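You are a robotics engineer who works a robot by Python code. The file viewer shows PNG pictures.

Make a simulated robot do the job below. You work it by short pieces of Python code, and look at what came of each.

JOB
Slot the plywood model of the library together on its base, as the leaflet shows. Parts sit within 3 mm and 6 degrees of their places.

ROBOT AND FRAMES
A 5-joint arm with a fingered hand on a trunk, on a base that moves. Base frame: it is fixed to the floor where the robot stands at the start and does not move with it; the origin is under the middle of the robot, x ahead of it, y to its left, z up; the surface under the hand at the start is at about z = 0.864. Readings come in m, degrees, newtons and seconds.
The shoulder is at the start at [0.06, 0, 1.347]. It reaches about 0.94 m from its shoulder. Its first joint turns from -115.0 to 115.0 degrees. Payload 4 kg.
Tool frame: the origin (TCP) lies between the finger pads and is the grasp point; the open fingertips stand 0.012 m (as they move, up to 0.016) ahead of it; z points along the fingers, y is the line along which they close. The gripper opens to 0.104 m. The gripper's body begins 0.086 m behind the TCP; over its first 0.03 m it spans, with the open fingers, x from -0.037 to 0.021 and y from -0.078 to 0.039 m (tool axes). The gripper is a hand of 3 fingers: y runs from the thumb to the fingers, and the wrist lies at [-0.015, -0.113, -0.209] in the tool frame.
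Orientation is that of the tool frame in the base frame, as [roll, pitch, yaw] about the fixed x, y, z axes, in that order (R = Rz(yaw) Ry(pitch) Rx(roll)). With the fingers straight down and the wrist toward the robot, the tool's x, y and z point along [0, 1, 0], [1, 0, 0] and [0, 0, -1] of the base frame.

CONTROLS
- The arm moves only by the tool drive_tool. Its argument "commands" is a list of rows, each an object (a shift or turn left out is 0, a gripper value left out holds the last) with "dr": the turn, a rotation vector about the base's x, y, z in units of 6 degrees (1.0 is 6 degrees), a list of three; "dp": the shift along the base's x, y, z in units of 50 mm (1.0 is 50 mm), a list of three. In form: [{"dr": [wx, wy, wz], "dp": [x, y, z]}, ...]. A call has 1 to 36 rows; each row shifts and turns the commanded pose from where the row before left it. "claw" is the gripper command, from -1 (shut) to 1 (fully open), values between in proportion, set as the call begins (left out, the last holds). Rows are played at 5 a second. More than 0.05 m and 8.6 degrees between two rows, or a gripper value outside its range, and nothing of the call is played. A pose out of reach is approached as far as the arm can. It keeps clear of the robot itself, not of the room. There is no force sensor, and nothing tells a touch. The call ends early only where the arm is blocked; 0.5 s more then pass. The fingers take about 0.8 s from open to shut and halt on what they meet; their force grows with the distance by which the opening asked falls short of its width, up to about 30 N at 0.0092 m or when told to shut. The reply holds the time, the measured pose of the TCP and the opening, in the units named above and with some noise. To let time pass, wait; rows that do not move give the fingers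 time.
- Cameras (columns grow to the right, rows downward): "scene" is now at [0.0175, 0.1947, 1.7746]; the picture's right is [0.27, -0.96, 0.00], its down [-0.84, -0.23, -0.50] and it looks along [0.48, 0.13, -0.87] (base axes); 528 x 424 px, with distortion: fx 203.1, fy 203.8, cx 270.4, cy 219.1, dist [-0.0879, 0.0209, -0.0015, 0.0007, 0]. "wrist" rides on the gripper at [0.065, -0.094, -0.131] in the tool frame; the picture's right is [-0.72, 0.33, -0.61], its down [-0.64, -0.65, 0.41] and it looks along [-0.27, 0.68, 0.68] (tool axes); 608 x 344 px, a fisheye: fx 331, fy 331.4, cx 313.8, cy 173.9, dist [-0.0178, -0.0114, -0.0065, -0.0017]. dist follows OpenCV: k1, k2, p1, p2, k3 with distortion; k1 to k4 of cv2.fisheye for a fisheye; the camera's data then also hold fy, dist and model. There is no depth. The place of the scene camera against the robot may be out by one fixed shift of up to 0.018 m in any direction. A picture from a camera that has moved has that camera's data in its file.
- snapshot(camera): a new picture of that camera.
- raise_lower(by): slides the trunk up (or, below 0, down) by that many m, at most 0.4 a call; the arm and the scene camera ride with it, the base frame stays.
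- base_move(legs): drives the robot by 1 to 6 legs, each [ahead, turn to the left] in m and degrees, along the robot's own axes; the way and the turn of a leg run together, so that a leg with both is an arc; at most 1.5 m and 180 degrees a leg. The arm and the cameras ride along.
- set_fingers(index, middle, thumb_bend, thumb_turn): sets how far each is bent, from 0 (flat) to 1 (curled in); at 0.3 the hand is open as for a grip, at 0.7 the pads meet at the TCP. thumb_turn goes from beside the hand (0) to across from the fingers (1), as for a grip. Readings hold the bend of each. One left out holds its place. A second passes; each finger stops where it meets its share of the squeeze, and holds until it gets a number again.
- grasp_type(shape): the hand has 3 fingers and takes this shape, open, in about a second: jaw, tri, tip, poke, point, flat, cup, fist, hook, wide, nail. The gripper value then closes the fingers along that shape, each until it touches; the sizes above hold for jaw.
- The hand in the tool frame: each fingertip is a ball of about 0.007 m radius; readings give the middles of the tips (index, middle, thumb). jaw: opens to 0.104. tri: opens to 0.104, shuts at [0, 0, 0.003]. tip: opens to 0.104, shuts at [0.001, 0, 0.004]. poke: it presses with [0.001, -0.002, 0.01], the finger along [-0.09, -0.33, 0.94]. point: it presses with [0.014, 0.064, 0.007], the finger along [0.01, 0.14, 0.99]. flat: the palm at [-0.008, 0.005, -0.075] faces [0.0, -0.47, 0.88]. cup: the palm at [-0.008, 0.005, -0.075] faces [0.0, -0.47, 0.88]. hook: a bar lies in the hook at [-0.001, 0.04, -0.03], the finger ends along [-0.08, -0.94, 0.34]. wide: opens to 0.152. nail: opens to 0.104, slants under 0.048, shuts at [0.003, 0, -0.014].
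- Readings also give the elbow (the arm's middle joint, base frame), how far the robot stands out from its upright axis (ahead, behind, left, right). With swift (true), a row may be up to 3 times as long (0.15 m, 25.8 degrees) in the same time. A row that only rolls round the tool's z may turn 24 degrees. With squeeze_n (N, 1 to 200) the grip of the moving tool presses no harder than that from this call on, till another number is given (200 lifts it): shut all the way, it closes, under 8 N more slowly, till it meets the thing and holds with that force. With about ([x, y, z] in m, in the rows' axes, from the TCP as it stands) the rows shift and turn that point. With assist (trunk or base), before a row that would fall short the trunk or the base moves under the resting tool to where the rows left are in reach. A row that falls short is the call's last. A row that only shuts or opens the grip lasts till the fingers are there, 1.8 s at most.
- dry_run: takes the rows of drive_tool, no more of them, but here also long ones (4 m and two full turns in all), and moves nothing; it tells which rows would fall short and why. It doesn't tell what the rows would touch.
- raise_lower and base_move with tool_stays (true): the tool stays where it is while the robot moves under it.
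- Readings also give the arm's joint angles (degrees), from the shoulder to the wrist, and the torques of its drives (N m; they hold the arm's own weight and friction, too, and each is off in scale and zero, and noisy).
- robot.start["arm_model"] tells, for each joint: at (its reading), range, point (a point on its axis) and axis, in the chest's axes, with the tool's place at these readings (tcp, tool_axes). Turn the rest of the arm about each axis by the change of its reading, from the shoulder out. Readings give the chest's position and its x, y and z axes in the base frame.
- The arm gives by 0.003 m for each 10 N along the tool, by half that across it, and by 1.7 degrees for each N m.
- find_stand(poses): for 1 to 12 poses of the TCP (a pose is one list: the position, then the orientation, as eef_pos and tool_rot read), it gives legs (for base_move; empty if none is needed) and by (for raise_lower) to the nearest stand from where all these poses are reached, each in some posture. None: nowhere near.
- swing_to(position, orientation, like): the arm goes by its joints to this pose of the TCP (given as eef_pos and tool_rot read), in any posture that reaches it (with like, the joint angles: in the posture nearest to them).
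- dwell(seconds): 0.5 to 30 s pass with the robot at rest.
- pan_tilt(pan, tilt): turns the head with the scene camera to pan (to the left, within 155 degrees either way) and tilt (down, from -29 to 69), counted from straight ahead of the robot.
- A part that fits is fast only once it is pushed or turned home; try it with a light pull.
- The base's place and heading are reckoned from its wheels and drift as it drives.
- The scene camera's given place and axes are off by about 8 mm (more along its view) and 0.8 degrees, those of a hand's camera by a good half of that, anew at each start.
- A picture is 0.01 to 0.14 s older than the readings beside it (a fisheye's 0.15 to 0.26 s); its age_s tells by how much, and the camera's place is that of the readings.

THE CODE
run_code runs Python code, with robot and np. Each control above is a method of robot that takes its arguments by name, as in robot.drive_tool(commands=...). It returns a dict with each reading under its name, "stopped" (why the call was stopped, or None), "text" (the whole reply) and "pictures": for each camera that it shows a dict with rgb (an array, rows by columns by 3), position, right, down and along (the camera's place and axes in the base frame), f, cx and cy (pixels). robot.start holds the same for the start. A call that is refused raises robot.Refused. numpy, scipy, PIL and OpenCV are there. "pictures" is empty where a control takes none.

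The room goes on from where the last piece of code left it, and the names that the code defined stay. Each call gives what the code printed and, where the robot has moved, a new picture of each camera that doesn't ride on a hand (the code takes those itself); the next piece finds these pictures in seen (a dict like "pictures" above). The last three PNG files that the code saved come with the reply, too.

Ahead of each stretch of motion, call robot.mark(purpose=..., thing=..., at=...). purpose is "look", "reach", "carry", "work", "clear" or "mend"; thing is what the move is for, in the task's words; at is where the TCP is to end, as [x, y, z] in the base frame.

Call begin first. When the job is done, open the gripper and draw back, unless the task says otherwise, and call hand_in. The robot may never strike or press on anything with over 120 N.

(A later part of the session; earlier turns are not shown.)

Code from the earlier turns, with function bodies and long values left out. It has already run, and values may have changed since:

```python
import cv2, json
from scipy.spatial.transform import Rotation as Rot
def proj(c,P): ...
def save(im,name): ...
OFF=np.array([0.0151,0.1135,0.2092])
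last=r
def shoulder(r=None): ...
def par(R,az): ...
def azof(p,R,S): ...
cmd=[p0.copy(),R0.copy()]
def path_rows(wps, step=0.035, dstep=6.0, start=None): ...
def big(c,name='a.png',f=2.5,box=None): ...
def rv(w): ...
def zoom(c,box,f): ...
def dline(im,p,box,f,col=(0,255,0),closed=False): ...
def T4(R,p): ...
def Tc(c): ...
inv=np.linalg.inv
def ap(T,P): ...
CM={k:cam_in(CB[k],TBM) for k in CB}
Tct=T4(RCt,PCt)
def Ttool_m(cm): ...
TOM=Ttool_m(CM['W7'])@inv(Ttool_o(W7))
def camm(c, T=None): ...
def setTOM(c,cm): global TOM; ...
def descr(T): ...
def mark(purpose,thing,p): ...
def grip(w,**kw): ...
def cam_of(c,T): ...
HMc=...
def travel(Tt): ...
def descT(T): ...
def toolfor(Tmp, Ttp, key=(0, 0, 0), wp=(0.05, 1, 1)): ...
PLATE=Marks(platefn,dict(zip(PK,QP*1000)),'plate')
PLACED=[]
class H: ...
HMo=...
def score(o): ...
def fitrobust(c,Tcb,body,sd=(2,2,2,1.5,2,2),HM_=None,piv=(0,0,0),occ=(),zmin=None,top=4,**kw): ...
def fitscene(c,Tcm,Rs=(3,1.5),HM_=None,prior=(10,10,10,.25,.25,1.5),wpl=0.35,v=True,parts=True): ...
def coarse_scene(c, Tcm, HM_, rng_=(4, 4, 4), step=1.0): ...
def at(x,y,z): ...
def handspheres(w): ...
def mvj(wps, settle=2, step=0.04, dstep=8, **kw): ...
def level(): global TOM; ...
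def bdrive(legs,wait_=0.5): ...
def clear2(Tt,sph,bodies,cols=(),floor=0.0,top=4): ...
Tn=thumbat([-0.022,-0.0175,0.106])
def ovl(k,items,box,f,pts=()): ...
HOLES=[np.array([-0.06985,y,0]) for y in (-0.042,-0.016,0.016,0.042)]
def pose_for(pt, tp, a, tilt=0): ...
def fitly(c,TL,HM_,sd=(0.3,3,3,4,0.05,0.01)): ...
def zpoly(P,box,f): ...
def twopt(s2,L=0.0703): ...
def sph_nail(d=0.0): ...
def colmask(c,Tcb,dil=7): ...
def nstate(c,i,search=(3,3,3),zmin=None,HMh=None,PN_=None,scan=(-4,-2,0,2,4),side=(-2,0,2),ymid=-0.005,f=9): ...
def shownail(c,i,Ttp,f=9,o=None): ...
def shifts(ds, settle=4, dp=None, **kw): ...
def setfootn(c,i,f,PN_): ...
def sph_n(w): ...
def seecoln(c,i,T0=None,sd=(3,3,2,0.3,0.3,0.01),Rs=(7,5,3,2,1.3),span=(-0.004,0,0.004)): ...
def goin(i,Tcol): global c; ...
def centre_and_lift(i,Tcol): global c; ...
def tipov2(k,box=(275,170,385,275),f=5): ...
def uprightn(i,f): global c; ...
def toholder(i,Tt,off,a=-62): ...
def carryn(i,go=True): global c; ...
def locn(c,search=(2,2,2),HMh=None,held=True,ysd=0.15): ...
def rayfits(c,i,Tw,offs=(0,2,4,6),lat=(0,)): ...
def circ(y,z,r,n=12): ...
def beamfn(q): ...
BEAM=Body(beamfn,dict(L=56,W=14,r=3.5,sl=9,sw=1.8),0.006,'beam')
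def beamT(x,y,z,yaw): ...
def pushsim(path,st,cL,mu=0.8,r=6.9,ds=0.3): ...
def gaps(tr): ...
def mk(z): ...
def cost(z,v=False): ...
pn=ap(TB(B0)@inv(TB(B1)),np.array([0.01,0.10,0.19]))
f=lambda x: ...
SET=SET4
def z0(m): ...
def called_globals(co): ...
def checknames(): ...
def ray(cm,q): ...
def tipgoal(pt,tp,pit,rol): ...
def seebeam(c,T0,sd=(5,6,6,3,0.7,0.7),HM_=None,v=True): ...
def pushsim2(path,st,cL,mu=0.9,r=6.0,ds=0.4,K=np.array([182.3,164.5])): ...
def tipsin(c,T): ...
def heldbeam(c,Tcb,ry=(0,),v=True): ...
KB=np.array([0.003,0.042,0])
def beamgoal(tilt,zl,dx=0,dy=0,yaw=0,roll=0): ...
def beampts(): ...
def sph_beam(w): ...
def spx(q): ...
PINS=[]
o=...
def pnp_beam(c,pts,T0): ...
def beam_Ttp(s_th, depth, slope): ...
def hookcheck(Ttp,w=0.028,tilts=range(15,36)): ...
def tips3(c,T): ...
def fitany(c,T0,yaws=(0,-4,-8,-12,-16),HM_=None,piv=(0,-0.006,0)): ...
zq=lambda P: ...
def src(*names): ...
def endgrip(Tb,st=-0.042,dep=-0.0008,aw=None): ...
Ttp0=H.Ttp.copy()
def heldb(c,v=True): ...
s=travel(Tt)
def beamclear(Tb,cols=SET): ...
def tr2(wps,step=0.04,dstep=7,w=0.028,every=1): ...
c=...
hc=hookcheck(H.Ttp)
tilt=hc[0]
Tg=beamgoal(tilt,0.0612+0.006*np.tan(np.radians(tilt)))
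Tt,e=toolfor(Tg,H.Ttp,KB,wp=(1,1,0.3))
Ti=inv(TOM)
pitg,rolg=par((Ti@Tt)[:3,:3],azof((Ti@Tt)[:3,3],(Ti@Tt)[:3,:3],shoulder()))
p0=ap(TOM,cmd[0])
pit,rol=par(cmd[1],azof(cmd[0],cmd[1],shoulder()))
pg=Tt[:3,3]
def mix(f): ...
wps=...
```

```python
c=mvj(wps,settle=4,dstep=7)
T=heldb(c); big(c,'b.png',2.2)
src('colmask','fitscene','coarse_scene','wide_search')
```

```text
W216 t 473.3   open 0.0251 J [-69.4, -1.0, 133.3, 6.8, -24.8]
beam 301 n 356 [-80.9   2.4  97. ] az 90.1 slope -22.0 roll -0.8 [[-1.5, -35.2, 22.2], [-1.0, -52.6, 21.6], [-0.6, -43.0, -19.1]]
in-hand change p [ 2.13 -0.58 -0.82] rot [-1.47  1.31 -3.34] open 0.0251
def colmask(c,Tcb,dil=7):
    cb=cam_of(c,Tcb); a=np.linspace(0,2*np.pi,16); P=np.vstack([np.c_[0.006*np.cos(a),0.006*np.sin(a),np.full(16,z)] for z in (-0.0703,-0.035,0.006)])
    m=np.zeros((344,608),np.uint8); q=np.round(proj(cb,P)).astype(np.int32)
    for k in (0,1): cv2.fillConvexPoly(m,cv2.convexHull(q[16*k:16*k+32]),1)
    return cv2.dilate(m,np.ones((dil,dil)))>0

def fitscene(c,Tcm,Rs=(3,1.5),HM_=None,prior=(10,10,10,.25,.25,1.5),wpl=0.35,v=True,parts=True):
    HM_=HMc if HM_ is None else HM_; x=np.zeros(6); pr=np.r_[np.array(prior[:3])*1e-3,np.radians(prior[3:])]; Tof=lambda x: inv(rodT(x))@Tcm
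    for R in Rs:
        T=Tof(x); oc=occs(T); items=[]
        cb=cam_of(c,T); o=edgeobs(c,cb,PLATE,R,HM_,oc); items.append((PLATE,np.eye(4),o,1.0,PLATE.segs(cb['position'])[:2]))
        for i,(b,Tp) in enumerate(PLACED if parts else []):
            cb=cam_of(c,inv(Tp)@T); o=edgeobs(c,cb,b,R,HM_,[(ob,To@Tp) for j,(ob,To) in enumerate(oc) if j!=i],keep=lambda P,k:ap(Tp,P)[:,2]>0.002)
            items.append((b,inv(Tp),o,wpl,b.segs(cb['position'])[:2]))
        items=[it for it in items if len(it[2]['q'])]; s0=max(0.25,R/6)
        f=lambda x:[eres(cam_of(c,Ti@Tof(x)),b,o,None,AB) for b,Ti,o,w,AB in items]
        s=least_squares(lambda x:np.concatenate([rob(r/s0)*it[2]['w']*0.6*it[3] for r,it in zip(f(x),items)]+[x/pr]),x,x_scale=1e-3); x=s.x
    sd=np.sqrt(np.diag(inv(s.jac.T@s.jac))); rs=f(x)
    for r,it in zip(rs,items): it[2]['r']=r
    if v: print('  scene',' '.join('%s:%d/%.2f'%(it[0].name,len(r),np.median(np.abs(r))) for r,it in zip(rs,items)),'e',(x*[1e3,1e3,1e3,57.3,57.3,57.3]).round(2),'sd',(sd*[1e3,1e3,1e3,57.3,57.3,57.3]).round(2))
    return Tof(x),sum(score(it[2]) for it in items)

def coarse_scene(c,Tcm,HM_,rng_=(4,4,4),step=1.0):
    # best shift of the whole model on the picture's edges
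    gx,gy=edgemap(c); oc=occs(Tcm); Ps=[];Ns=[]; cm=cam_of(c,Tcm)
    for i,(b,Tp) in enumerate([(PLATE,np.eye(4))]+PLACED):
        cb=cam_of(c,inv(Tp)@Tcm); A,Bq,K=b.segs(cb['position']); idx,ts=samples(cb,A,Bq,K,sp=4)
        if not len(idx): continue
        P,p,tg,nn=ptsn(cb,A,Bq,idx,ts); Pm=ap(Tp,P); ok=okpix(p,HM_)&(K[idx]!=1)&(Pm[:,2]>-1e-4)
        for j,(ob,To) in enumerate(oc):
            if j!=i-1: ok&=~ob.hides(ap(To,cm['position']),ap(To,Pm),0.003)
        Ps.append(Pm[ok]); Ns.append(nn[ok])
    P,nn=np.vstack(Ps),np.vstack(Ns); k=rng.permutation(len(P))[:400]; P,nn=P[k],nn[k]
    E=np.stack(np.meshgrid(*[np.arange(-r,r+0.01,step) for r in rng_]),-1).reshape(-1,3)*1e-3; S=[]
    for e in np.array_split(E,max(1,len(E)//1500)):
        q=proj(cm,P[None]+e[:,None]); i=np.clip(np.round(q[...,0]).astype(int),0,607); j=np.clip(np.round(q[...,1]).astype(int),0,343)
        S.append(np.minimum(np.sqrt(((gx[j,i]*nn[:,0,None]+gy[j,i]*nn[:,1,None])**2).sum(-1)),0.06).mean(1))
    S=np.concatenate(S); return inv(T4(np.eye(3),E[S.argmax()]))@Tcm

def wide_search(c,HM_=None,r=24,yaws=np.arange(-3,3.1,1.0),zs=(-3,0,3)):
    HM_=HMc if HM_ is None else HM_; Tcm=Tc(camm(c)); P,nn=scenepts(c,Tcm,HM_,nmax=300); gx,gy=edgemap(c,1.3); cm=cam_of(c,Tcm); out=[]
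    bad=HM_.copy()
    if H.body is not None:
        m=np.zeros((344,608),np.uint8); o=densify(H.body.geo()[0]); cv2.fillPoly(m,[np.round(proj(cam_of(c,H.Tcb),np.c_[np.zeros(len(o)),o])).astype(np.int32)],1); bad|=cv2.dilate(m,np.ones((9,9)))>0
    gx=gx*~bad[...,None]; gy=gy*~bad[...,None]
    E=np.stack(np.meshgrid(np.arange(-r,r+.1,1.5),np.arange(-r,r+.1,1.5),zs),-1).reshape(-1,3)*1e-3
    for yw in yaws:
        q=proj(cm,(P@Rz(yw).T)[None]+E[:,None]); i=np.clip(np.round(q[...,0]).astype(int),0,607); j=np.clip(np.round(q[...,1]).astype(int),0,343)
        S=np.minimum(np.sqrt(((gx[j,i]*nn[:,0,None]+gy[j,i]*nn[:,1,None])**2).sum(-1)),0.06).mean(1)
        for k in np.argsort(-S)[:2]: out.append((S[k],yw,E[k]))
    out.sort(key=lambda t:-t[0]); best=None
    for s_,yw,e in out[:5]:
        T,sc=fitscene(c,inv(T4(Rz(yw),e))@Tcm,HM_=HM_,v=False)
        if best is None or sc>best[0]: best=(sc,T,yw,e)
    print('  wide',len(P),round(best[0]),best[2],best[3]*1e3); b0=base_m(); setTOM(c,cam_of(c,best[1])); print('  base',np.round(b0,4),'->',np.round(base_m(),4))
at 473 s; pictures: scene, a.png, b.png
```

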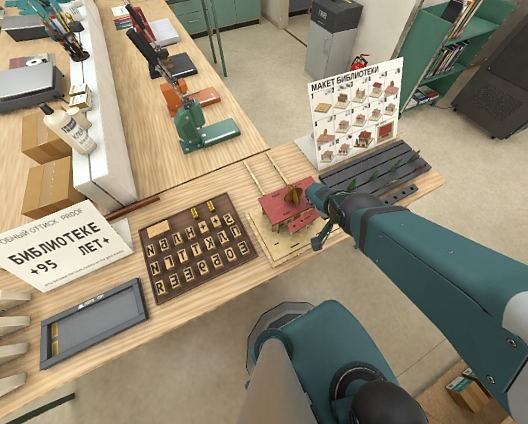

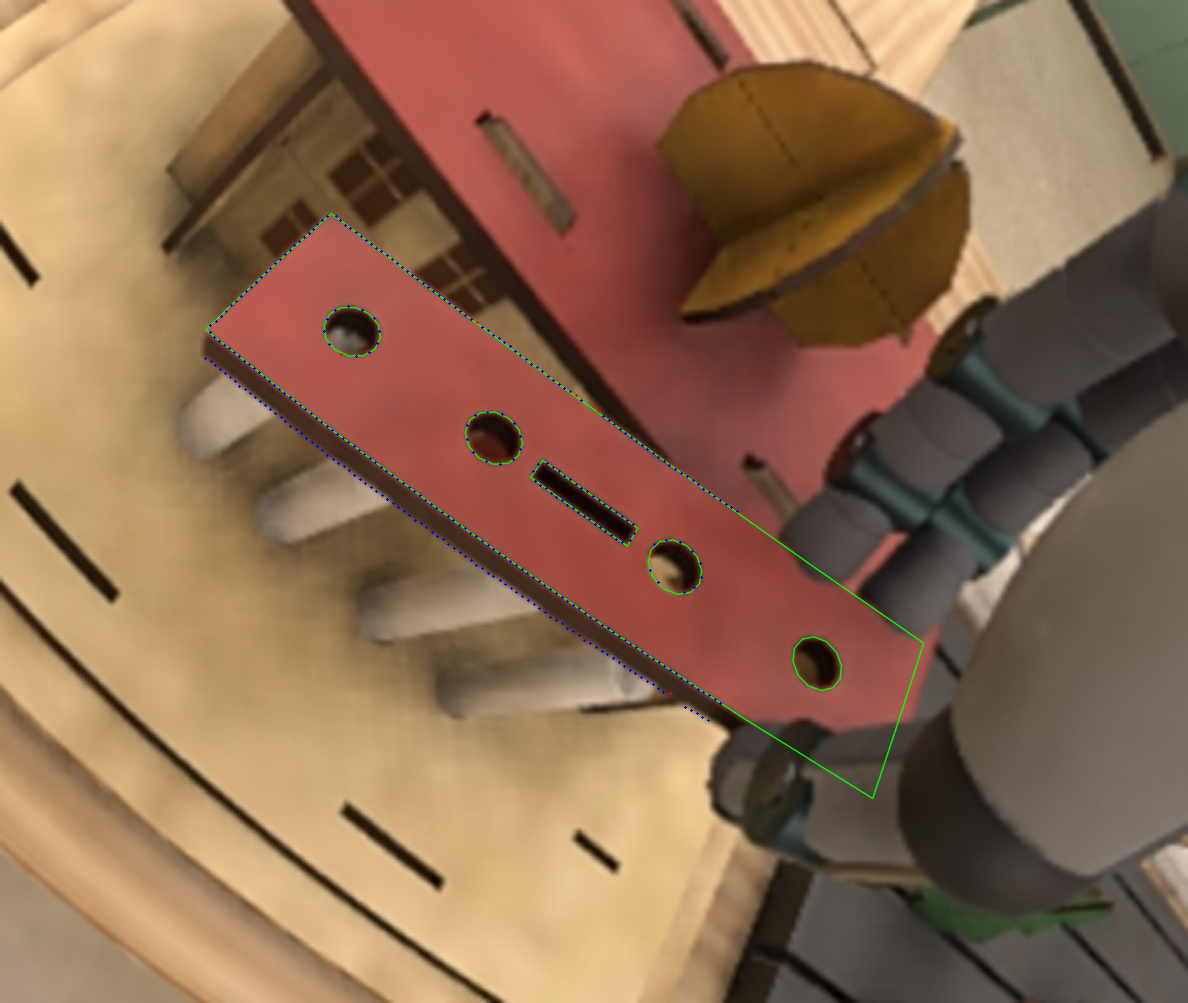

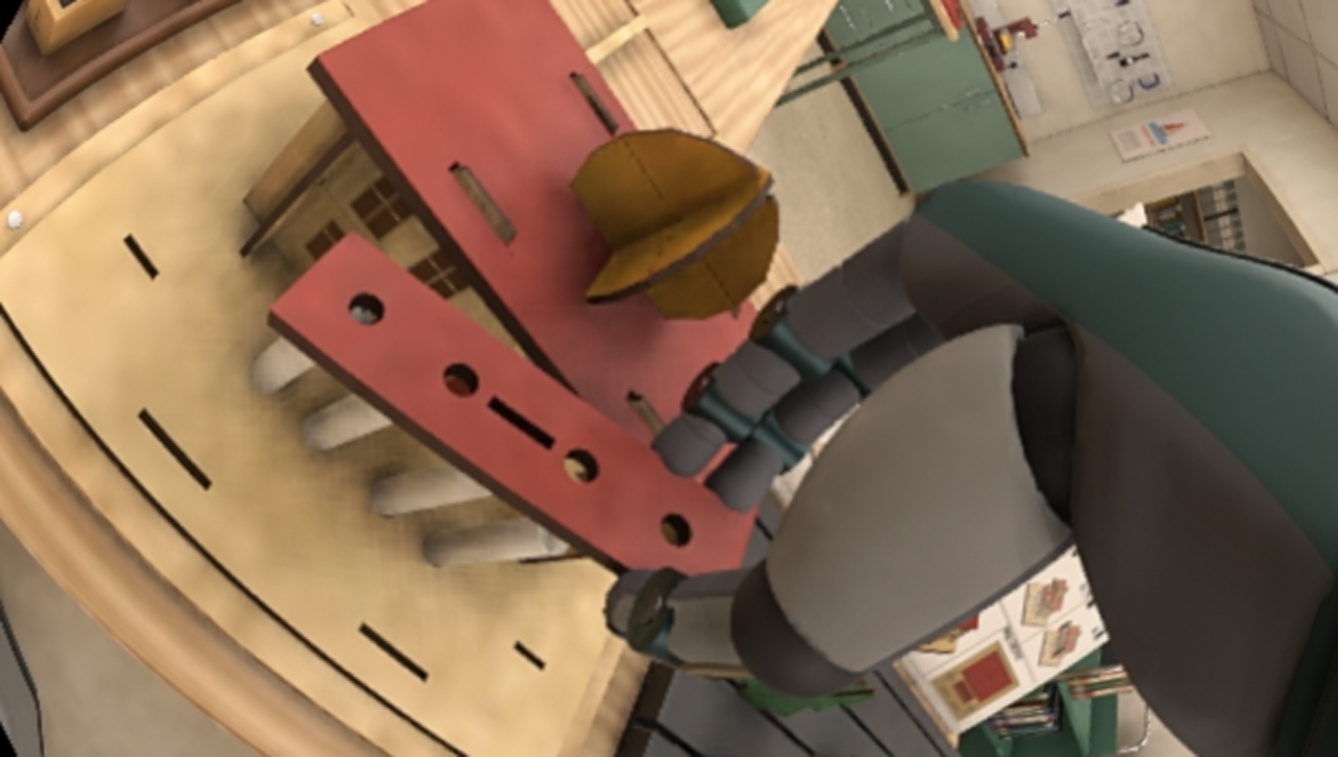

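```python
def colsmask(c,T=None,dil=5):
    cm=camm(c) if T is None else cam_of(c,T); a=np.linspace(0,2*np.pi,16); m=np.zeros((344,608),np.uint8)
    for x,y,zt in SET:
        P=np.vstack([np.c_[x+0.006*np.cos(a),y+0.006*np.sin(a),np.full(16,z)] for z in (0,0.03,0.067)]); q=np.round(proj(cm,P)).astype(np.int32)
        for k in (0,1): cv2.fillConvexPoly(m,cv2.convexHull(q[16*k:16*k+32]),1)
    return cv2.dilate(m,np.ones((dil,dil)))>0
def bstate(c,search=(4,4,4),pprior=(10,10,10,.4,.4,1.5)):
    global Tcm_
    T=Tc(camm(c)); HB=HMo|HMc
    H.Tcb,H.o,_=fitrobust(c,H.Tcb,BEAM,sd=(2,3,3,2,2,2),HM_=HB,piv=(0,-0.042,0),verbose=False)
    if search: T=coarse_scene(c,T,HB|colsmask(c,dil=11),search)
    T,_=fitscene(c,T,HM_=HB|colsmask(c,T),prior=pprior)
    cm=cam_of(c,T); CM[c['name']]=cm; Tt=Ttool_m(cm); print('  tool',descr(Tt),'vis-read',((Tt[:3,3]-Ttool_m(camm(c))[:3,3])*1000).round(1)); setTOM(c,cm)
    H.Ttp=Tct@inv(H.Tcb); T=T@inv(H.Tcb); H.T=T
    print('  beam az %.1f slope %.1f roll %.1f'%(np.degrees(np.arctan2(T[1,1],T[0,1])),np.degrees(np.arcsin(T[2,1])),np.degrees(np.arcsin(T[2,2]))),'holes(bottom)',[(ap(T,[0.003,y,0])*1e3).round(1).tolist() for y in (0.042,0.016,-0.016,-0.042)],tips3(c,T),'open',c['r']['opening'],'n',len(H.o['r']))
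    print('  clear',clear2(Tt,handspheres(0.027),PLACED,SET,top=3),'in hand',descT(inv(Ttp0)@H.Ttp))
    return cm
def bview(c,box=(60,40,420,344),f=3.3):
    T=Tc(CM[c['name']]); it=[(BEAM,H.Tcb,(0,255,255)),(PLATE,T,(0,255,0))]+[(b,inv(Tp)@T,(255,0,255)) for b,Tp in PLACED if not b.name.endswith(('wall','L','R'))]
    im=ovl(c['name'],it,box,f); a=np.linspace(0,2*np.pi,24)
    for x,y,zt in SET:
        for r_,z in ((0.006,0),(0.006,0.061),(0.0015,0.067)): dline(im,proj(CM[c['name']],np.c_[x+r_*np.cos(a),y+r_*np.sin(a),np.full(24,z)]),np.array(box),f,(255,255,0))
    save(im,'a.png')
level(); cm=bstate(c); bview(c); print(KB,PINS,HOLES,SET)
```

```text
scene plate:122/0.04 front wall:135/0.29 back wall:23/0.33 side wall L:84/0.44 side wall R:14/0.27 roof:239/0.27 dome A:86/0.48 dome B:98/0.57 e [-1.12 -0.5  -0.18 -0.2   0.7   0.05] sd [0.05 0.12 0.15 0.08 0.07 0.04]
  tool p [-77.87 -35.44 115.73] yaw -0.21 pit 1.88 a -15.80 vis-read [-0.3 -0.8 -0.9]
  beam az 89.8 slope -21.8 roll -0.1 holes(bottom) [[-80.8, 39.5, 77.8], [-80.9, 15.4, 87.5], [-81.0, -14.3, 99.3], [-81.1, -38.5, 109.0]] [[-1.5, -35.2, 22.2], [-1.0, -52.6, 21.6], [-0.6, -43.0, -19.1]] open 0.0251 n 356
  clear [(18.8, 'roof', 'index'), (20.0, 'dome B', 'index'), (23.3, 'front wall', 'index')] in hand p [ 2.13 -0.58 -0.82] rot [-1.47  1.31 -3.34]
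[0.003 0.042 0.   ] [array([-0.0696, -0.0427,  0.0612]), array([-0.0691, -0.0165,  0.0609]), array([-0.0699,  0.0154,  0.0608]), array([-0.0699,  0.0413,  0.0608])] [array([-0.0698, -0.042 ,  0.    ]), array([-0.0698, -0.016 ,  0.    ]), array([-0.0698,  0.016 ,  0.    ]), array([-0.0698,  0.042 ,  0.    ])] [(-0.06985, -0.042, 0.0612), (np.float64(-0.06985), np.float64(-0.016), 0.0612), (np.float64(-0.06985), np.float64(0.016), 0.0618), (np.float64(-0.06985), np.float64(0.042), 0.0618)]
at 473 s; pictures: a.png
```

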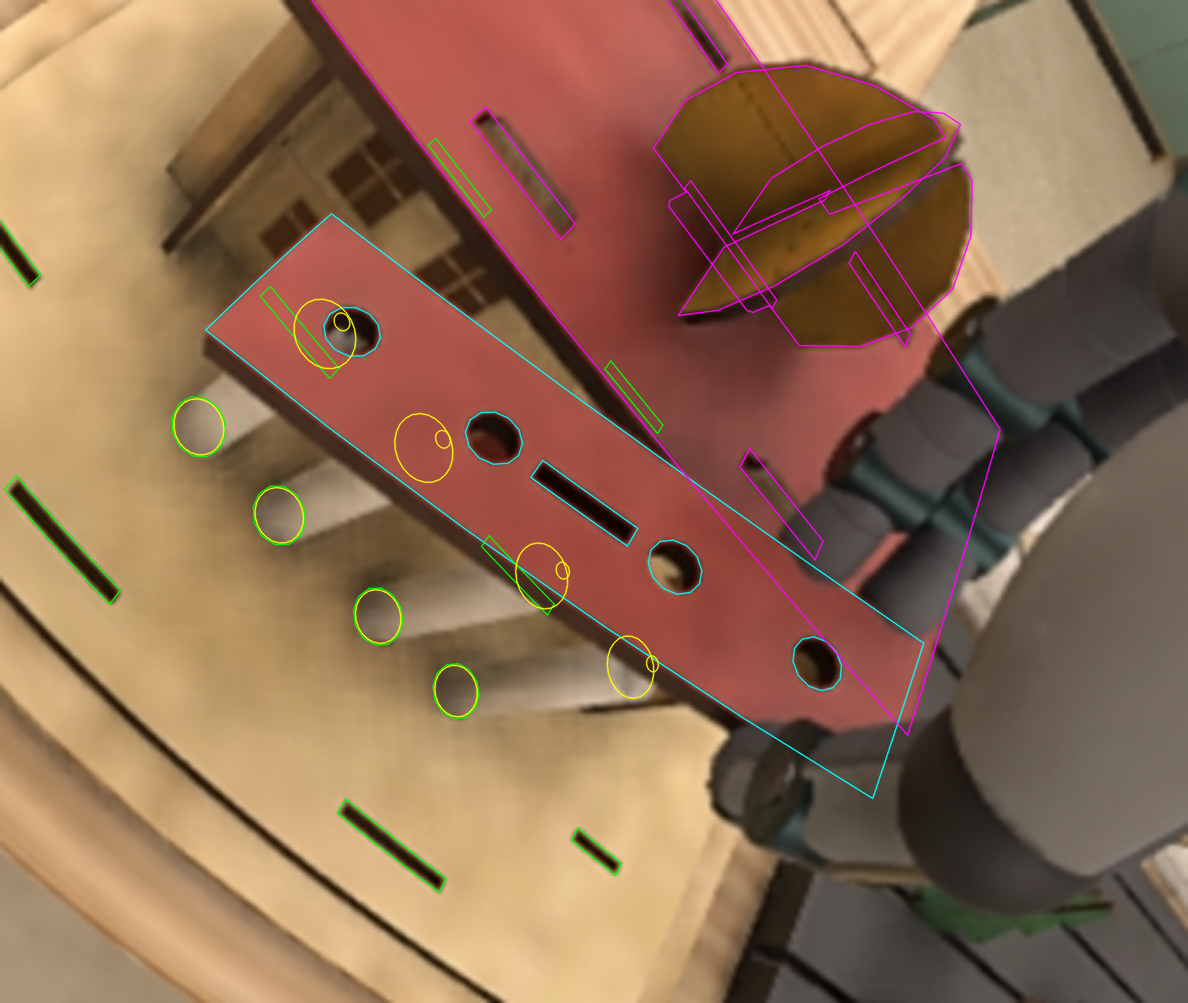

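```python
def bgo(zl,tilt,dx=0,dy=-0.0003,yaw=0.1,roll=0,go=True,settle=4,via=None):
    Tg=beamgoal(tilt,zl,dx,dy,yaw,roll); Tt,e=toolfor(Tg,H.Ttp,KB,wp=(1,0.5,0.03)); Tb=Tt@H.Ttp
    print(descr(Tt),e.round(2),[(ap(Tb,[0.003,y,0])*1e3).round(1).tolist() for y in (0.042,-0.042)],clear2(Tt,handspheres(0.027),PLACED,SET,top=3),clear2(Tt,handspheres(0.039),PLACED,SET,top=2))
    To=inv(TOM)@Tt; pit,rol=par(To[:3,:3],azof(To[:3,3],To[:3,:3],shoulder()))
    if go: return mvj(([(Tt[:3,3]+via,pit,rol)] if via is not None else [])+[(Tt[:3,3],pit,rol)],settle=settle,dstep=7,step=0.008)
bgo(0.0635,21,go=False)
mark('carry','red beam',[-0.067,-0.035,0.101])
c=bgo(0.0705,21,via=np.array([-0.002,0,0.004]))
level(); cm=bstate(c,search=(2,2,2)); bview(c)
```

```text
p [-66.49 -33.43 101.04] yaw 0.16 pit 2.01 a -15.52 [ 0.    0.   -0.49] [[-69.9, 41.7, 63.5], [-69.7, -36.5, 94.3]] [(3.3, 'roof', 'index'), (5.1, 'front wall', 'index'), (8.3, 'dome B', 'index')] [(1.7, 'front wall', 'index'), (3.5, 'roof', 'index')]
p [-66.49 -33.43 108.04] yaw 0.16 pit 2.01 a -15.52 [ 0.    0.   -0.49] [[-69.9, 41.7, 70.5], [-69.7, -36.5, 101.3]] [(10.0, 'dome B', 'index'), (10.3, 'roof', 'index'), (10.4, 'front wall', 'index')] [(8.4, 'front wall', 'index'), (9.1, 'dome B', 'index')]
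W217 t 474.8   open 0.025 J [-69.9, 1.3, 132.0, 5.7, -24.1]
  scene plate:129/0.06 front wall:112/0.30 back wall:24/0.32 side wall L:80/0.43 side wall R:11/0.19 roof:218/0.22 dome A:81/0.57 dome B:103/0.63 e [-1.63 -0.18  0.69 -0.25  0.81  0.  ] sd [0.04 0.11 0.14 0.08 0.07 0.04]
  tool p [-66.67 -34.79 108.78] yaw -0.23 pit 2.11 a -15.33 vis-read [-0.9 -1.3  0.2]
  beam az 89.6 slope -21.5 roll 0.1 holes(bottom) [[-69.4, 40.4, 71.3], [-69.6, 16.2, 80.8], [-69.8, -13.6, 92.5], [-69.9, -37.8, 102.0]] [[-1.5, -35.2, 22.2], [-0.9, -52.6, 21.7], [-1.0, -41.4, -17.7]] open 0.025 n 357
  clear [(11.1, 'front wall', 'index'), (11.1, 'roof', 'index'), (11.8, 'dome B', 'index')] in hand p [ 2.18 -0.58 -0.81] rot [-1.43  1.32 -3.49]
at 475 s; pictures: scene, a.png
```

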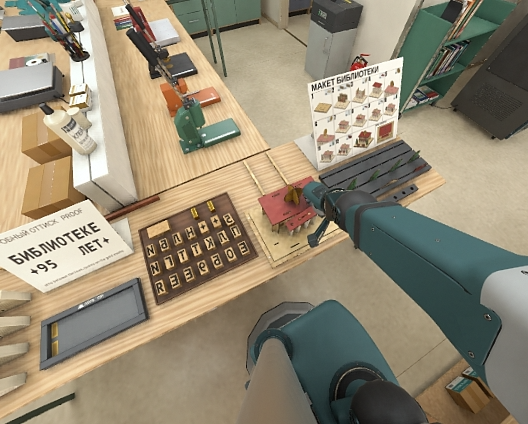

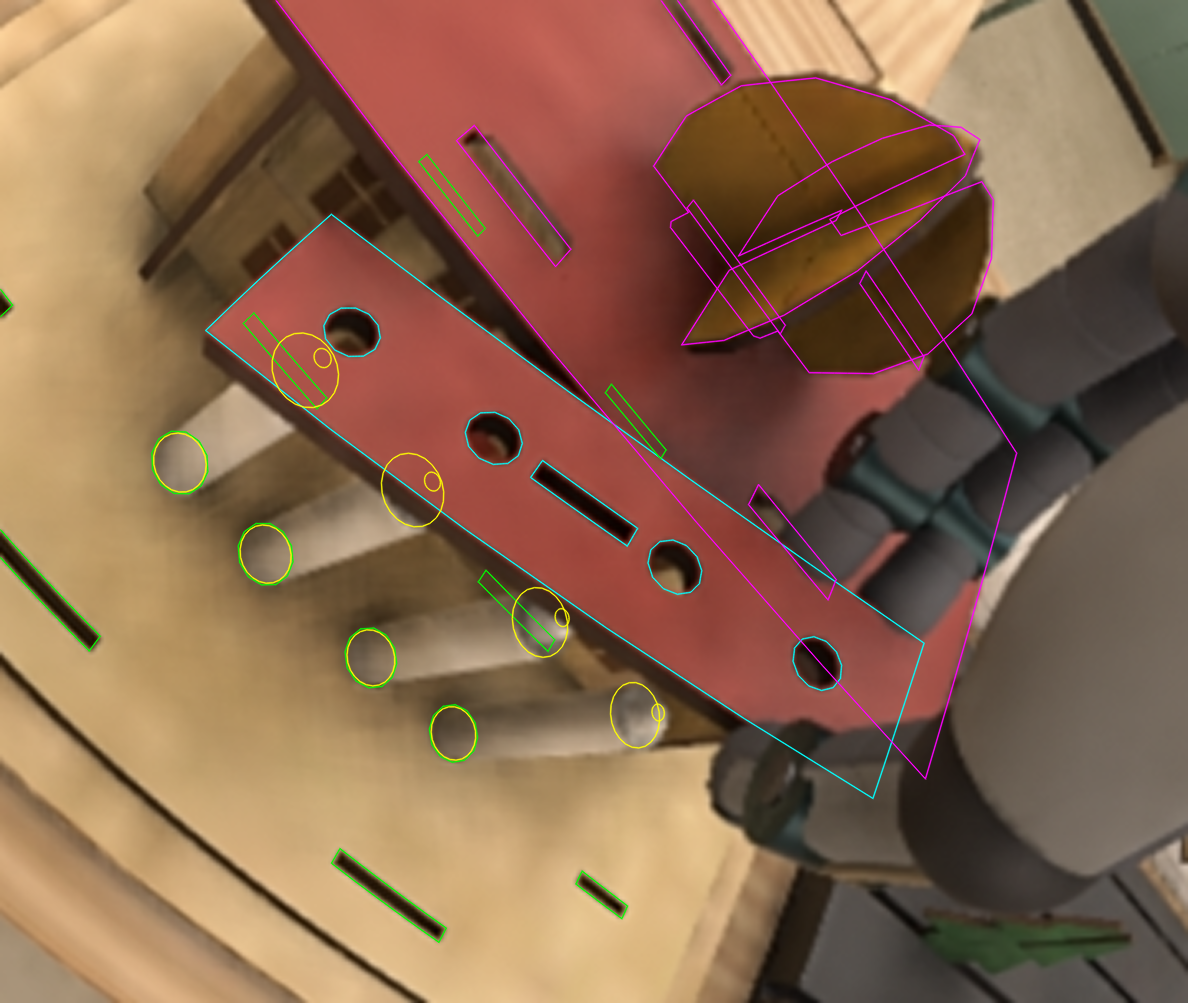

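```python
mark('work','red beam',[-0.067,-0.034,0.101])
c=shifts([(-0.3,1.2,-2),(-0.3,1.2,-5),(-0.3,1.2,-7.3)],settle=4)
level(); cm=bstate(c,search=(2,2,2)); bview(c)
save(np.hstack([zoom(c,(120,90,240,210),6),zoom(c,(180,170,300,290),6)]),'b.png')
```

```text
W218 t 476.3  tq [-0.36, -9.06, -6.1, -0.85, 0.08]
  scene plate:132/0.06 front wall:120/0.28 back wall:25/0.31 side wall L:89/0.59 roof:238/0.26 dome A:73/0.58 dome B:100/0.79 e [-0.95 -0.54  0.07 -0.22  0.75 -0.08] sd [0.04 0.11 0.14 0.08 0.07 0.04]
  tool p [-66.69 -32.68 101.34] yaw -0.15 pit 2.12 a -15.25 vis-read [ 0.7  2.1 -0.1]
  beam az 89.1 slope -21.2 roll 0.7 holes(bottom) [[-68.6, 42.8, 63.8], [-69.0, 18.5, 73.2], [-69.4, -11.3, 84.8], [-69.8, -35.5, 94.2]] [[-1.6, -35.2, 22.1], [-1.1, -52.6, 21.7], [-1.5, -41.8, -17.8]] open 0.0247 n 357
  clear [(3.7, 'roof', 'index'), (5.6, 'front wall', 'index'), (8.0, 'dome B', 'index')] in hand p [ 2.45 -0.33 -0.3 ] rot [-0.83  0.92 -3.37]
at 476 s; pictures: scene, a.png, b.png
```

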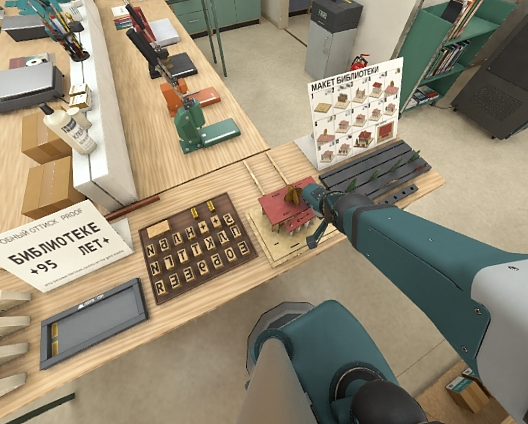

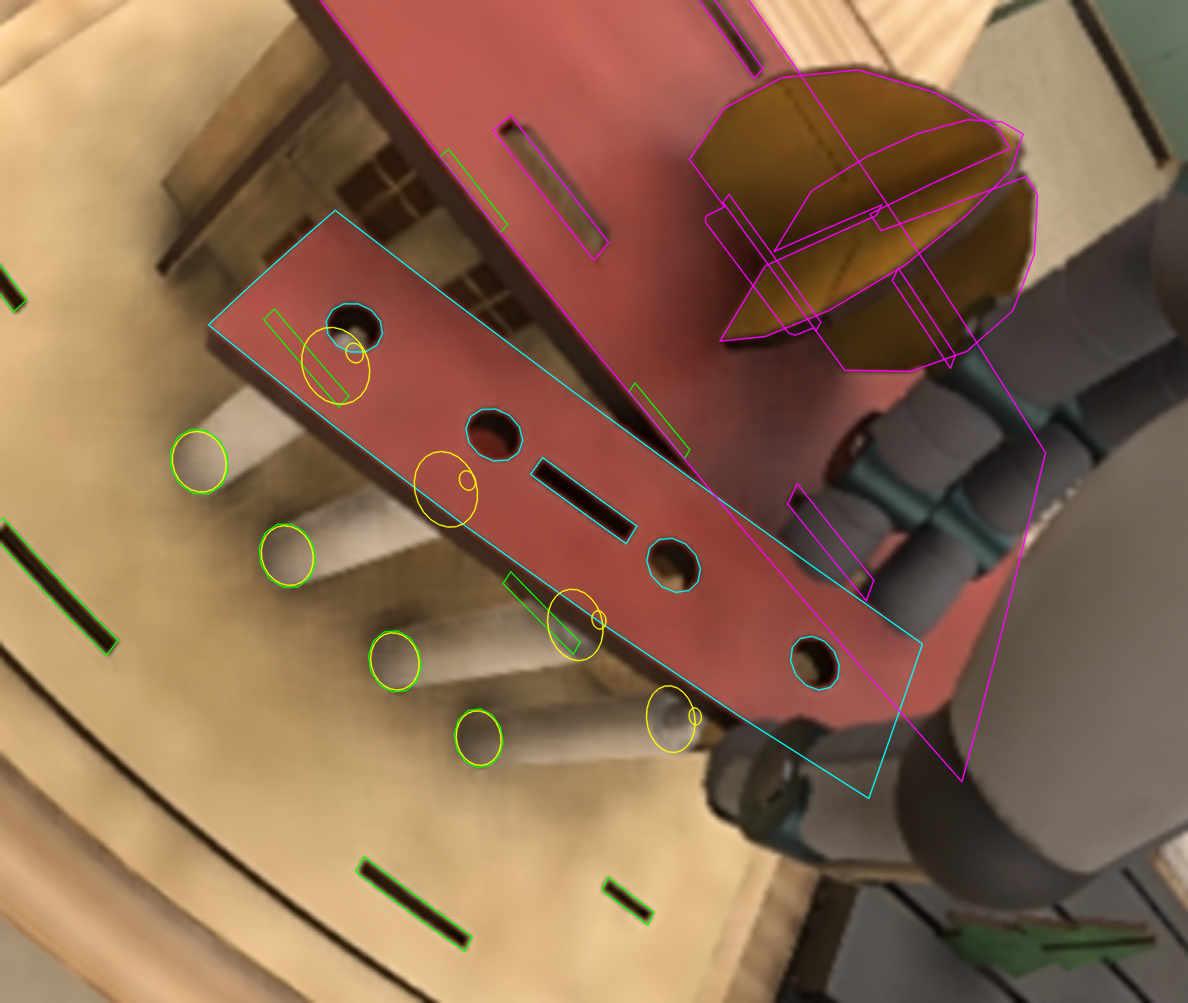

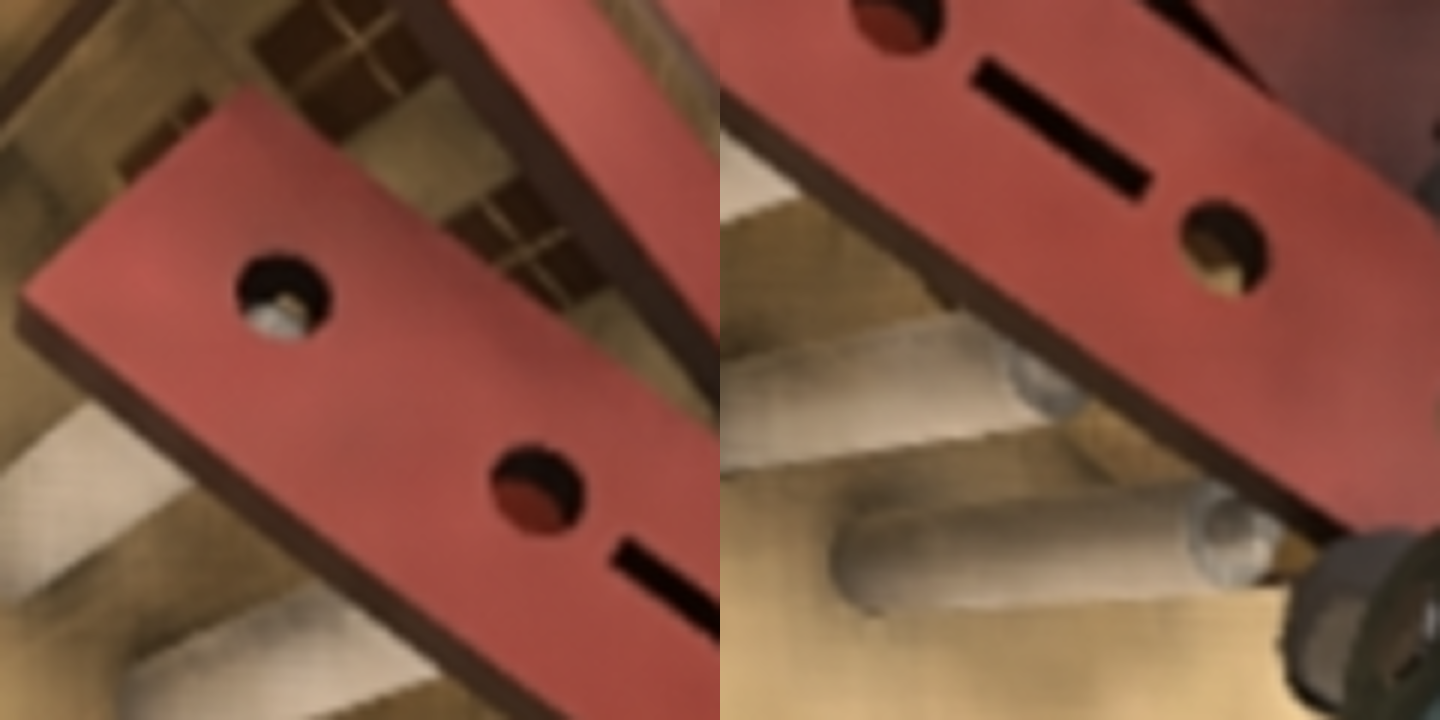

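```python
c=shifts([(-0.3,-0.6,-1.4)],settle=4,squeeze_n=2,claw=-1)
level(); cm=bstate(c,search=None); bview(c); print(c['r']['fingertips'])
```

```text
W219 t 477.8  tq [-0.33, -9.08, -6.01, -0.79, 0.08]
  scene plate:135/0.06 front wall:122/0.17 back wall:24/0.17 side wall L:95/0.71 roof:242/0.24 dome A:81/0.35 dome B:56/0.53 e [-0.92  0.82 -0.3  -0.08  0.67  0.07] sd [0.04 0.1  0.13 0.08 0.06 0.04]
  tool p [-66.93 -33.41  99.25] yaw -0.23 pit 2.03 a -15.41 vis-read [-0.3 -0.9 -0.5]
  beam az 88.8 slope -20.0 roll 1.6 holes(bottom) [[-68.7, 42.8, 63.4], [-69.2, 18.4, 72.3], [-69.9, -11.7, 83.3], [-70.4, -36.1, 92.2]] [[0.1, -35.0, 22.0], [0.4, -52.7, 23.1], [-1.8, -41.4, -19.5]] open 0.0237 n 365
  clear [(1.6, 'roof', 'index'), (4.4, 'front wall', 'index'), (8.5, 'dome B', 'index')] in hand p [ 1.34 -0.22 -0.46] rot [-0.61 -0.1  -2.  ]
[[0.0063, 0.0184, 0.0053], [-0.0113, 0.0194, 0.0041], [0.0003, -0.0231, 0.0025]]
at 478 s; pictures: scene, a.png
```

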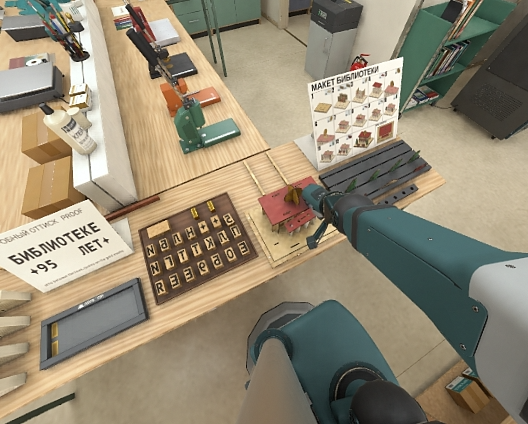

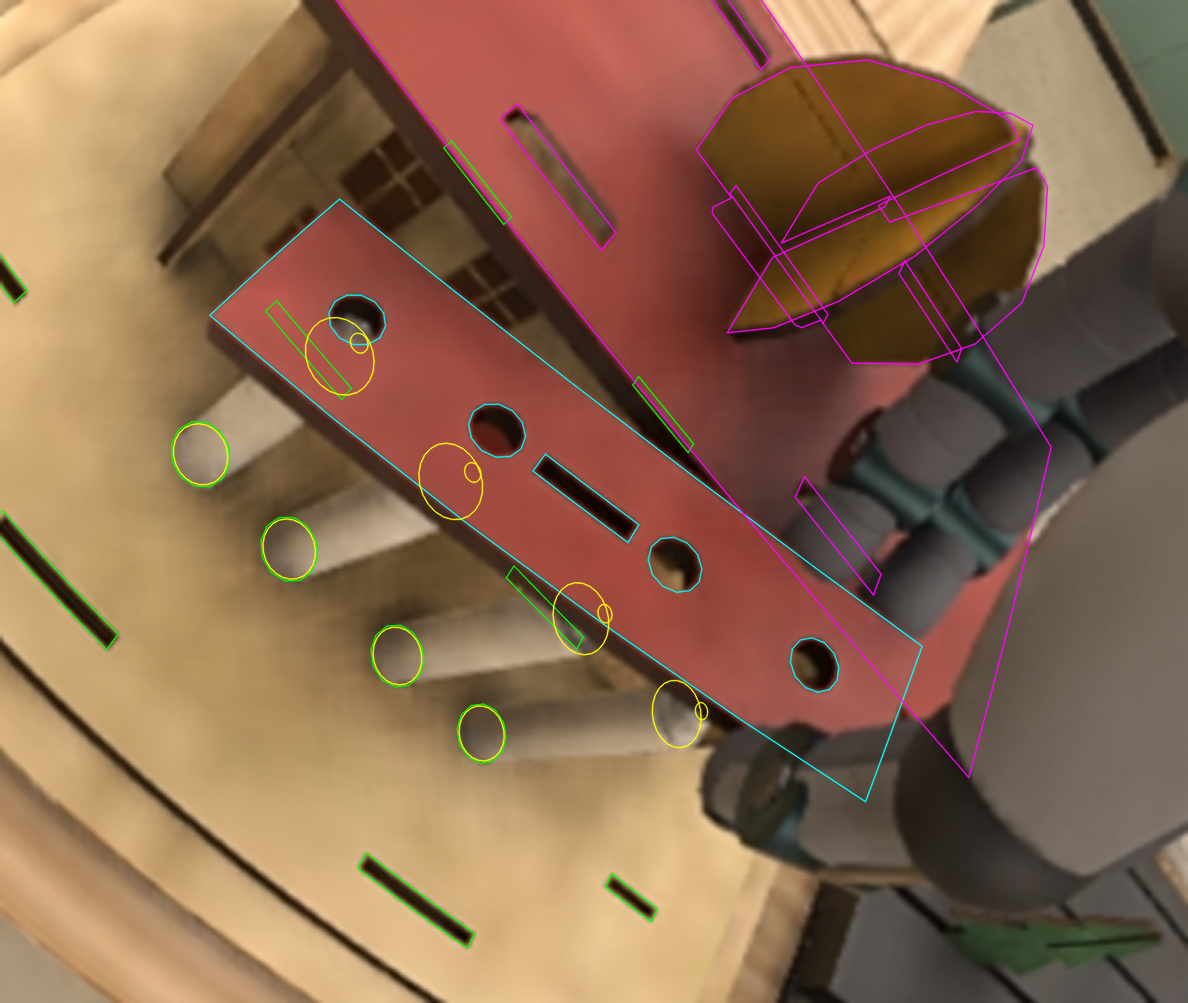

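```python
c=grip(0.037,n=4)
cm=camm(c); big(c,'b.png',3.3,(60,40,420,344))
```

```text
W220 t 479.3  open 0.0363 [[0.006, 0.0258, 0.0032], [-0.0113, 0.0259, 0.0038], [-0.0004, -0.0278, 0.0033]] [0.56, 0.56, 0.57, 1.0] tq [-0.34, -8.92, -6.11, -0.84, 0.07]
at 479 s; pictures: scene, b.png
```

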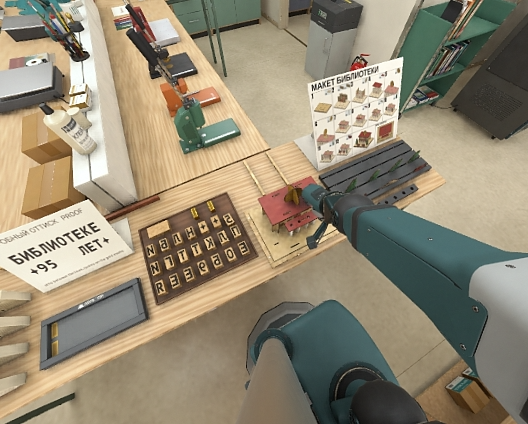

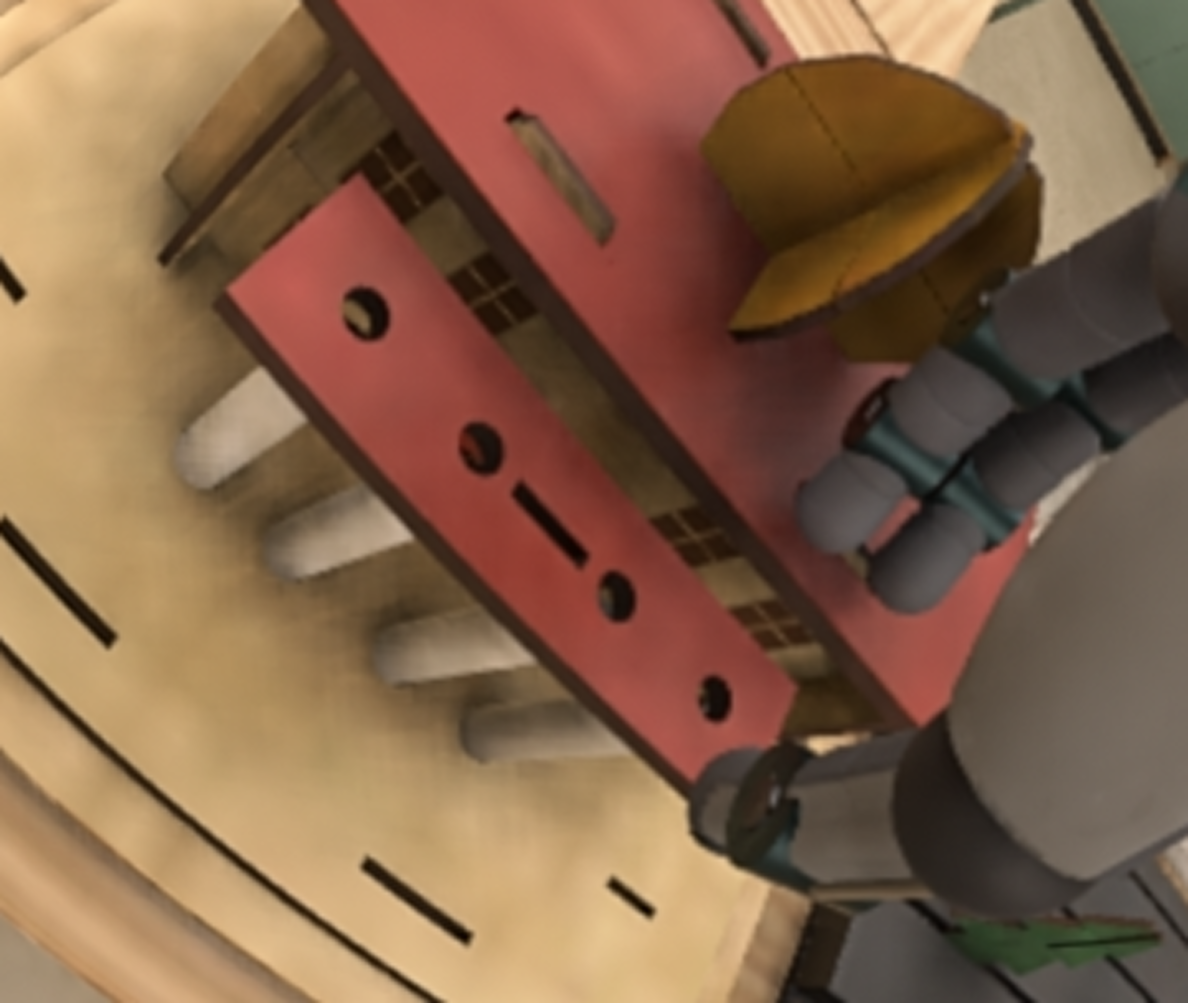

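```python
def bfree(c,T0,search=None,sd=(4,5,5,3,3,3),starts=((0,0,0),),HB=None,pprior=(10,10,10,.4,.4,1.5),v=True):
    HB=(HMo|HMc) if HB is None else HB; T=Tc(camm(c)); best=None
    for e in starts:
        try: Tb,o,cov=fitrobust(c,inv(at(*(np.array(e)*1e-3))@T0)@T,BEAM,sd=sd,HM_=HB,verbose=False)
        except Exception as ex: continue
        if best is None or score(o)>best[0]: best=(score(o),Tb,o)
    H.body=BEAM; H.Tcb=best[1]; H.o=best[2]
    if search: T=coarse_scene(c,T,HB|colsmask(c,dil=11),search)
    T,_=fitscene(c,T,HM_=HB|colsmask(c,T),prior=pprior)
    cm=cam_of(c,T); CM[c['name']]=cm; Tt=Ttool_m(cm); print('  tool',descr(Tt),'vis-read',((Tt[:3,3]-Ttool_m(camm(c))[:3,3])*1000).round(1)); setTOM(c,cm)
    T=T@inv(H.Tcb); H.T=T
    print('  beam %.0f'%best[0],(T[:3,3]*1e3).round(1),'az %.1f slope %.1f roll %.1f'%(np.degrees(np.arctan2(T[1,1],T[0,1])),np.degrees(np.arcsin(T[2,1])),np.degrees(np.arcsin(T[2,2]))),'holes(bottom)',[(ap(T,[0.003,y,0])*1e3).round(1).tolist() for y in (0.042,0.016,-0.016,-0.042)],'n',len(H.o['r']))
    if v: bview(c)
    return T
level(); TB13=bfree(c,beamT(-0.069,0.002,0.069,0),starts=((0,0,0),(0,3,0),(3,0,0),(0,0,-4)))
```

```text
scene plate:133/0.06 front wall:137/0.35 back wall:25/0.23 side wall L:95/0.47 roof:265/0.36 dome A:76/0.78 dome B:103/0.69 e [-1.02 -0.11 -0.83 -0.23  0.68 -0.05] sd [0.04 0.11 0.14 0.08 0.07 0.04]
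  tool p [-66.92 -33.73  99.16] yaw -0.19 pit 2.05 a -15.27 vis-read [-0.1 -0.3 -0.1]
  beam 337 [-70.    2.7  69.9] az 89.7 slope 0.1 roll -0.2 holes(bottom) [[-69.8, 44.7, 66.9], [-69.9, 18.7, 66.9], [-70.1, -13.3, 66.9], [-70.2, -39.3, 66.8]] n 400
at 479 s; pictures: a.png
```

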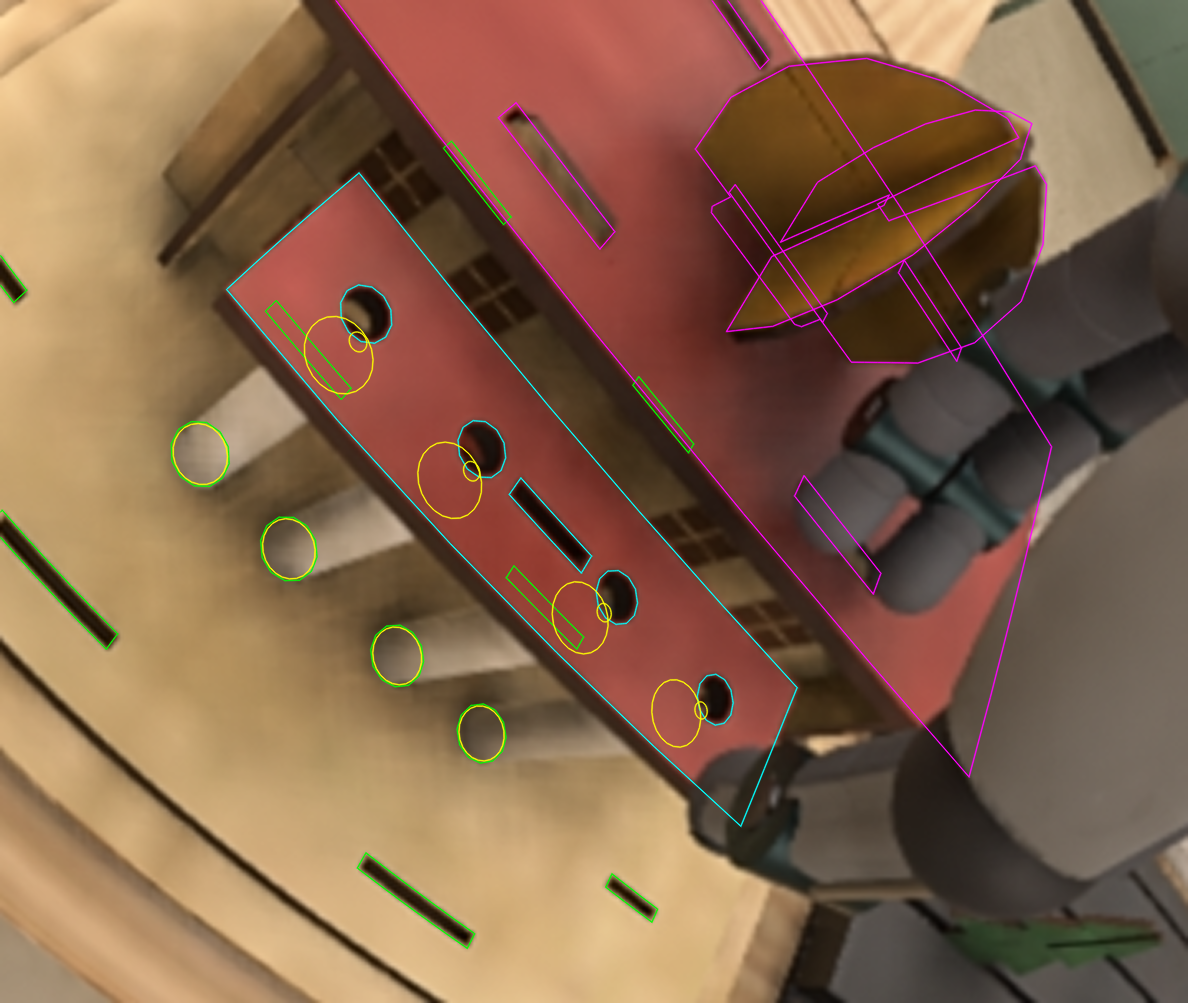

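```python
level()
o=PLATE.geo(); print([ (np.round(np.mean(h,0)*1e3,1).tolist(),np.round(np.ptp(h,axis=0)*1e3,1).tolist()) for h in (o[1] if isinstance(o[1],list) else o[1:])][:20])
tpm=np.array(last['fingertips'][1]); print(tpm)
PB=PLACED+[(BEAM,TB13)]
def tr3(wps,w,bodies,step=0.04,dstep=7,every=1):
    rows,pp,RR=path_rows([(ap(inv(TOM),w_[0]),)+tuple(w_[1:]) for w_ in wps],step,dstep); p,R=np.array(cmd[0]),cmd[1]; S=shoulder()
    for k,r_ in enumerate(rows):
        p=p+np.array(r_['dp'])*0.05; R=rv(np.radians(np.array(r_['dr'])*6))@R; Tt=TOM@T4(R,p)
        if k%every==0 or k==len(rows)-1: print(k,descr(Tt),'wd %.3f'%np.linalg.norm(p-R@OFF-S),clear2(Tt,handspheres(w),bodies,SET,top=2))
    print(robot.dry_run(commands=rows)['text'].split('\n')[0]); return rows
p0=ap(TOM,cmd[0]); pit,rol=par(cmd[1],azof(cmd[0],cmd[1],shoulder()))
pn,pitn,roln,Tn=pose_for(np.array([-0.070,0.0607+0.007+0.004,0.0745]),tpm,-4,tilt=2); print(descr(Tn),pitn,roln)
wps=[(p0+[-0.012,0.001,0.005],pit,rol),([-0.094,-0.005,0.106],pit*0.8,rol*0.8),([pn[0],0.06,0.102],pitn,(roln*2+rol)/3),(pn+[0,0.002,0.012],pitn,roln),(pn,pitn,roln)]
rows=tr3(wps,0.037,PB)
```

```text
Traceback (most recent call last):
  File "code320", line 2, in <module>
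    o=PLATE.geo(); print([ (np.round(np.mean(h,0)*1e3,1).tolist(),np.round(np.ptp(h,axis=0)*1e3,1).tolist()) for h in (o[1] if isinstance(o[1],list) else o[1:])][:20])
      ^^^^^^^^^
AttributeError: 'Marks' object has no attribute 'geo'
at 479 s; pictures: none, as the robot has not moved
```

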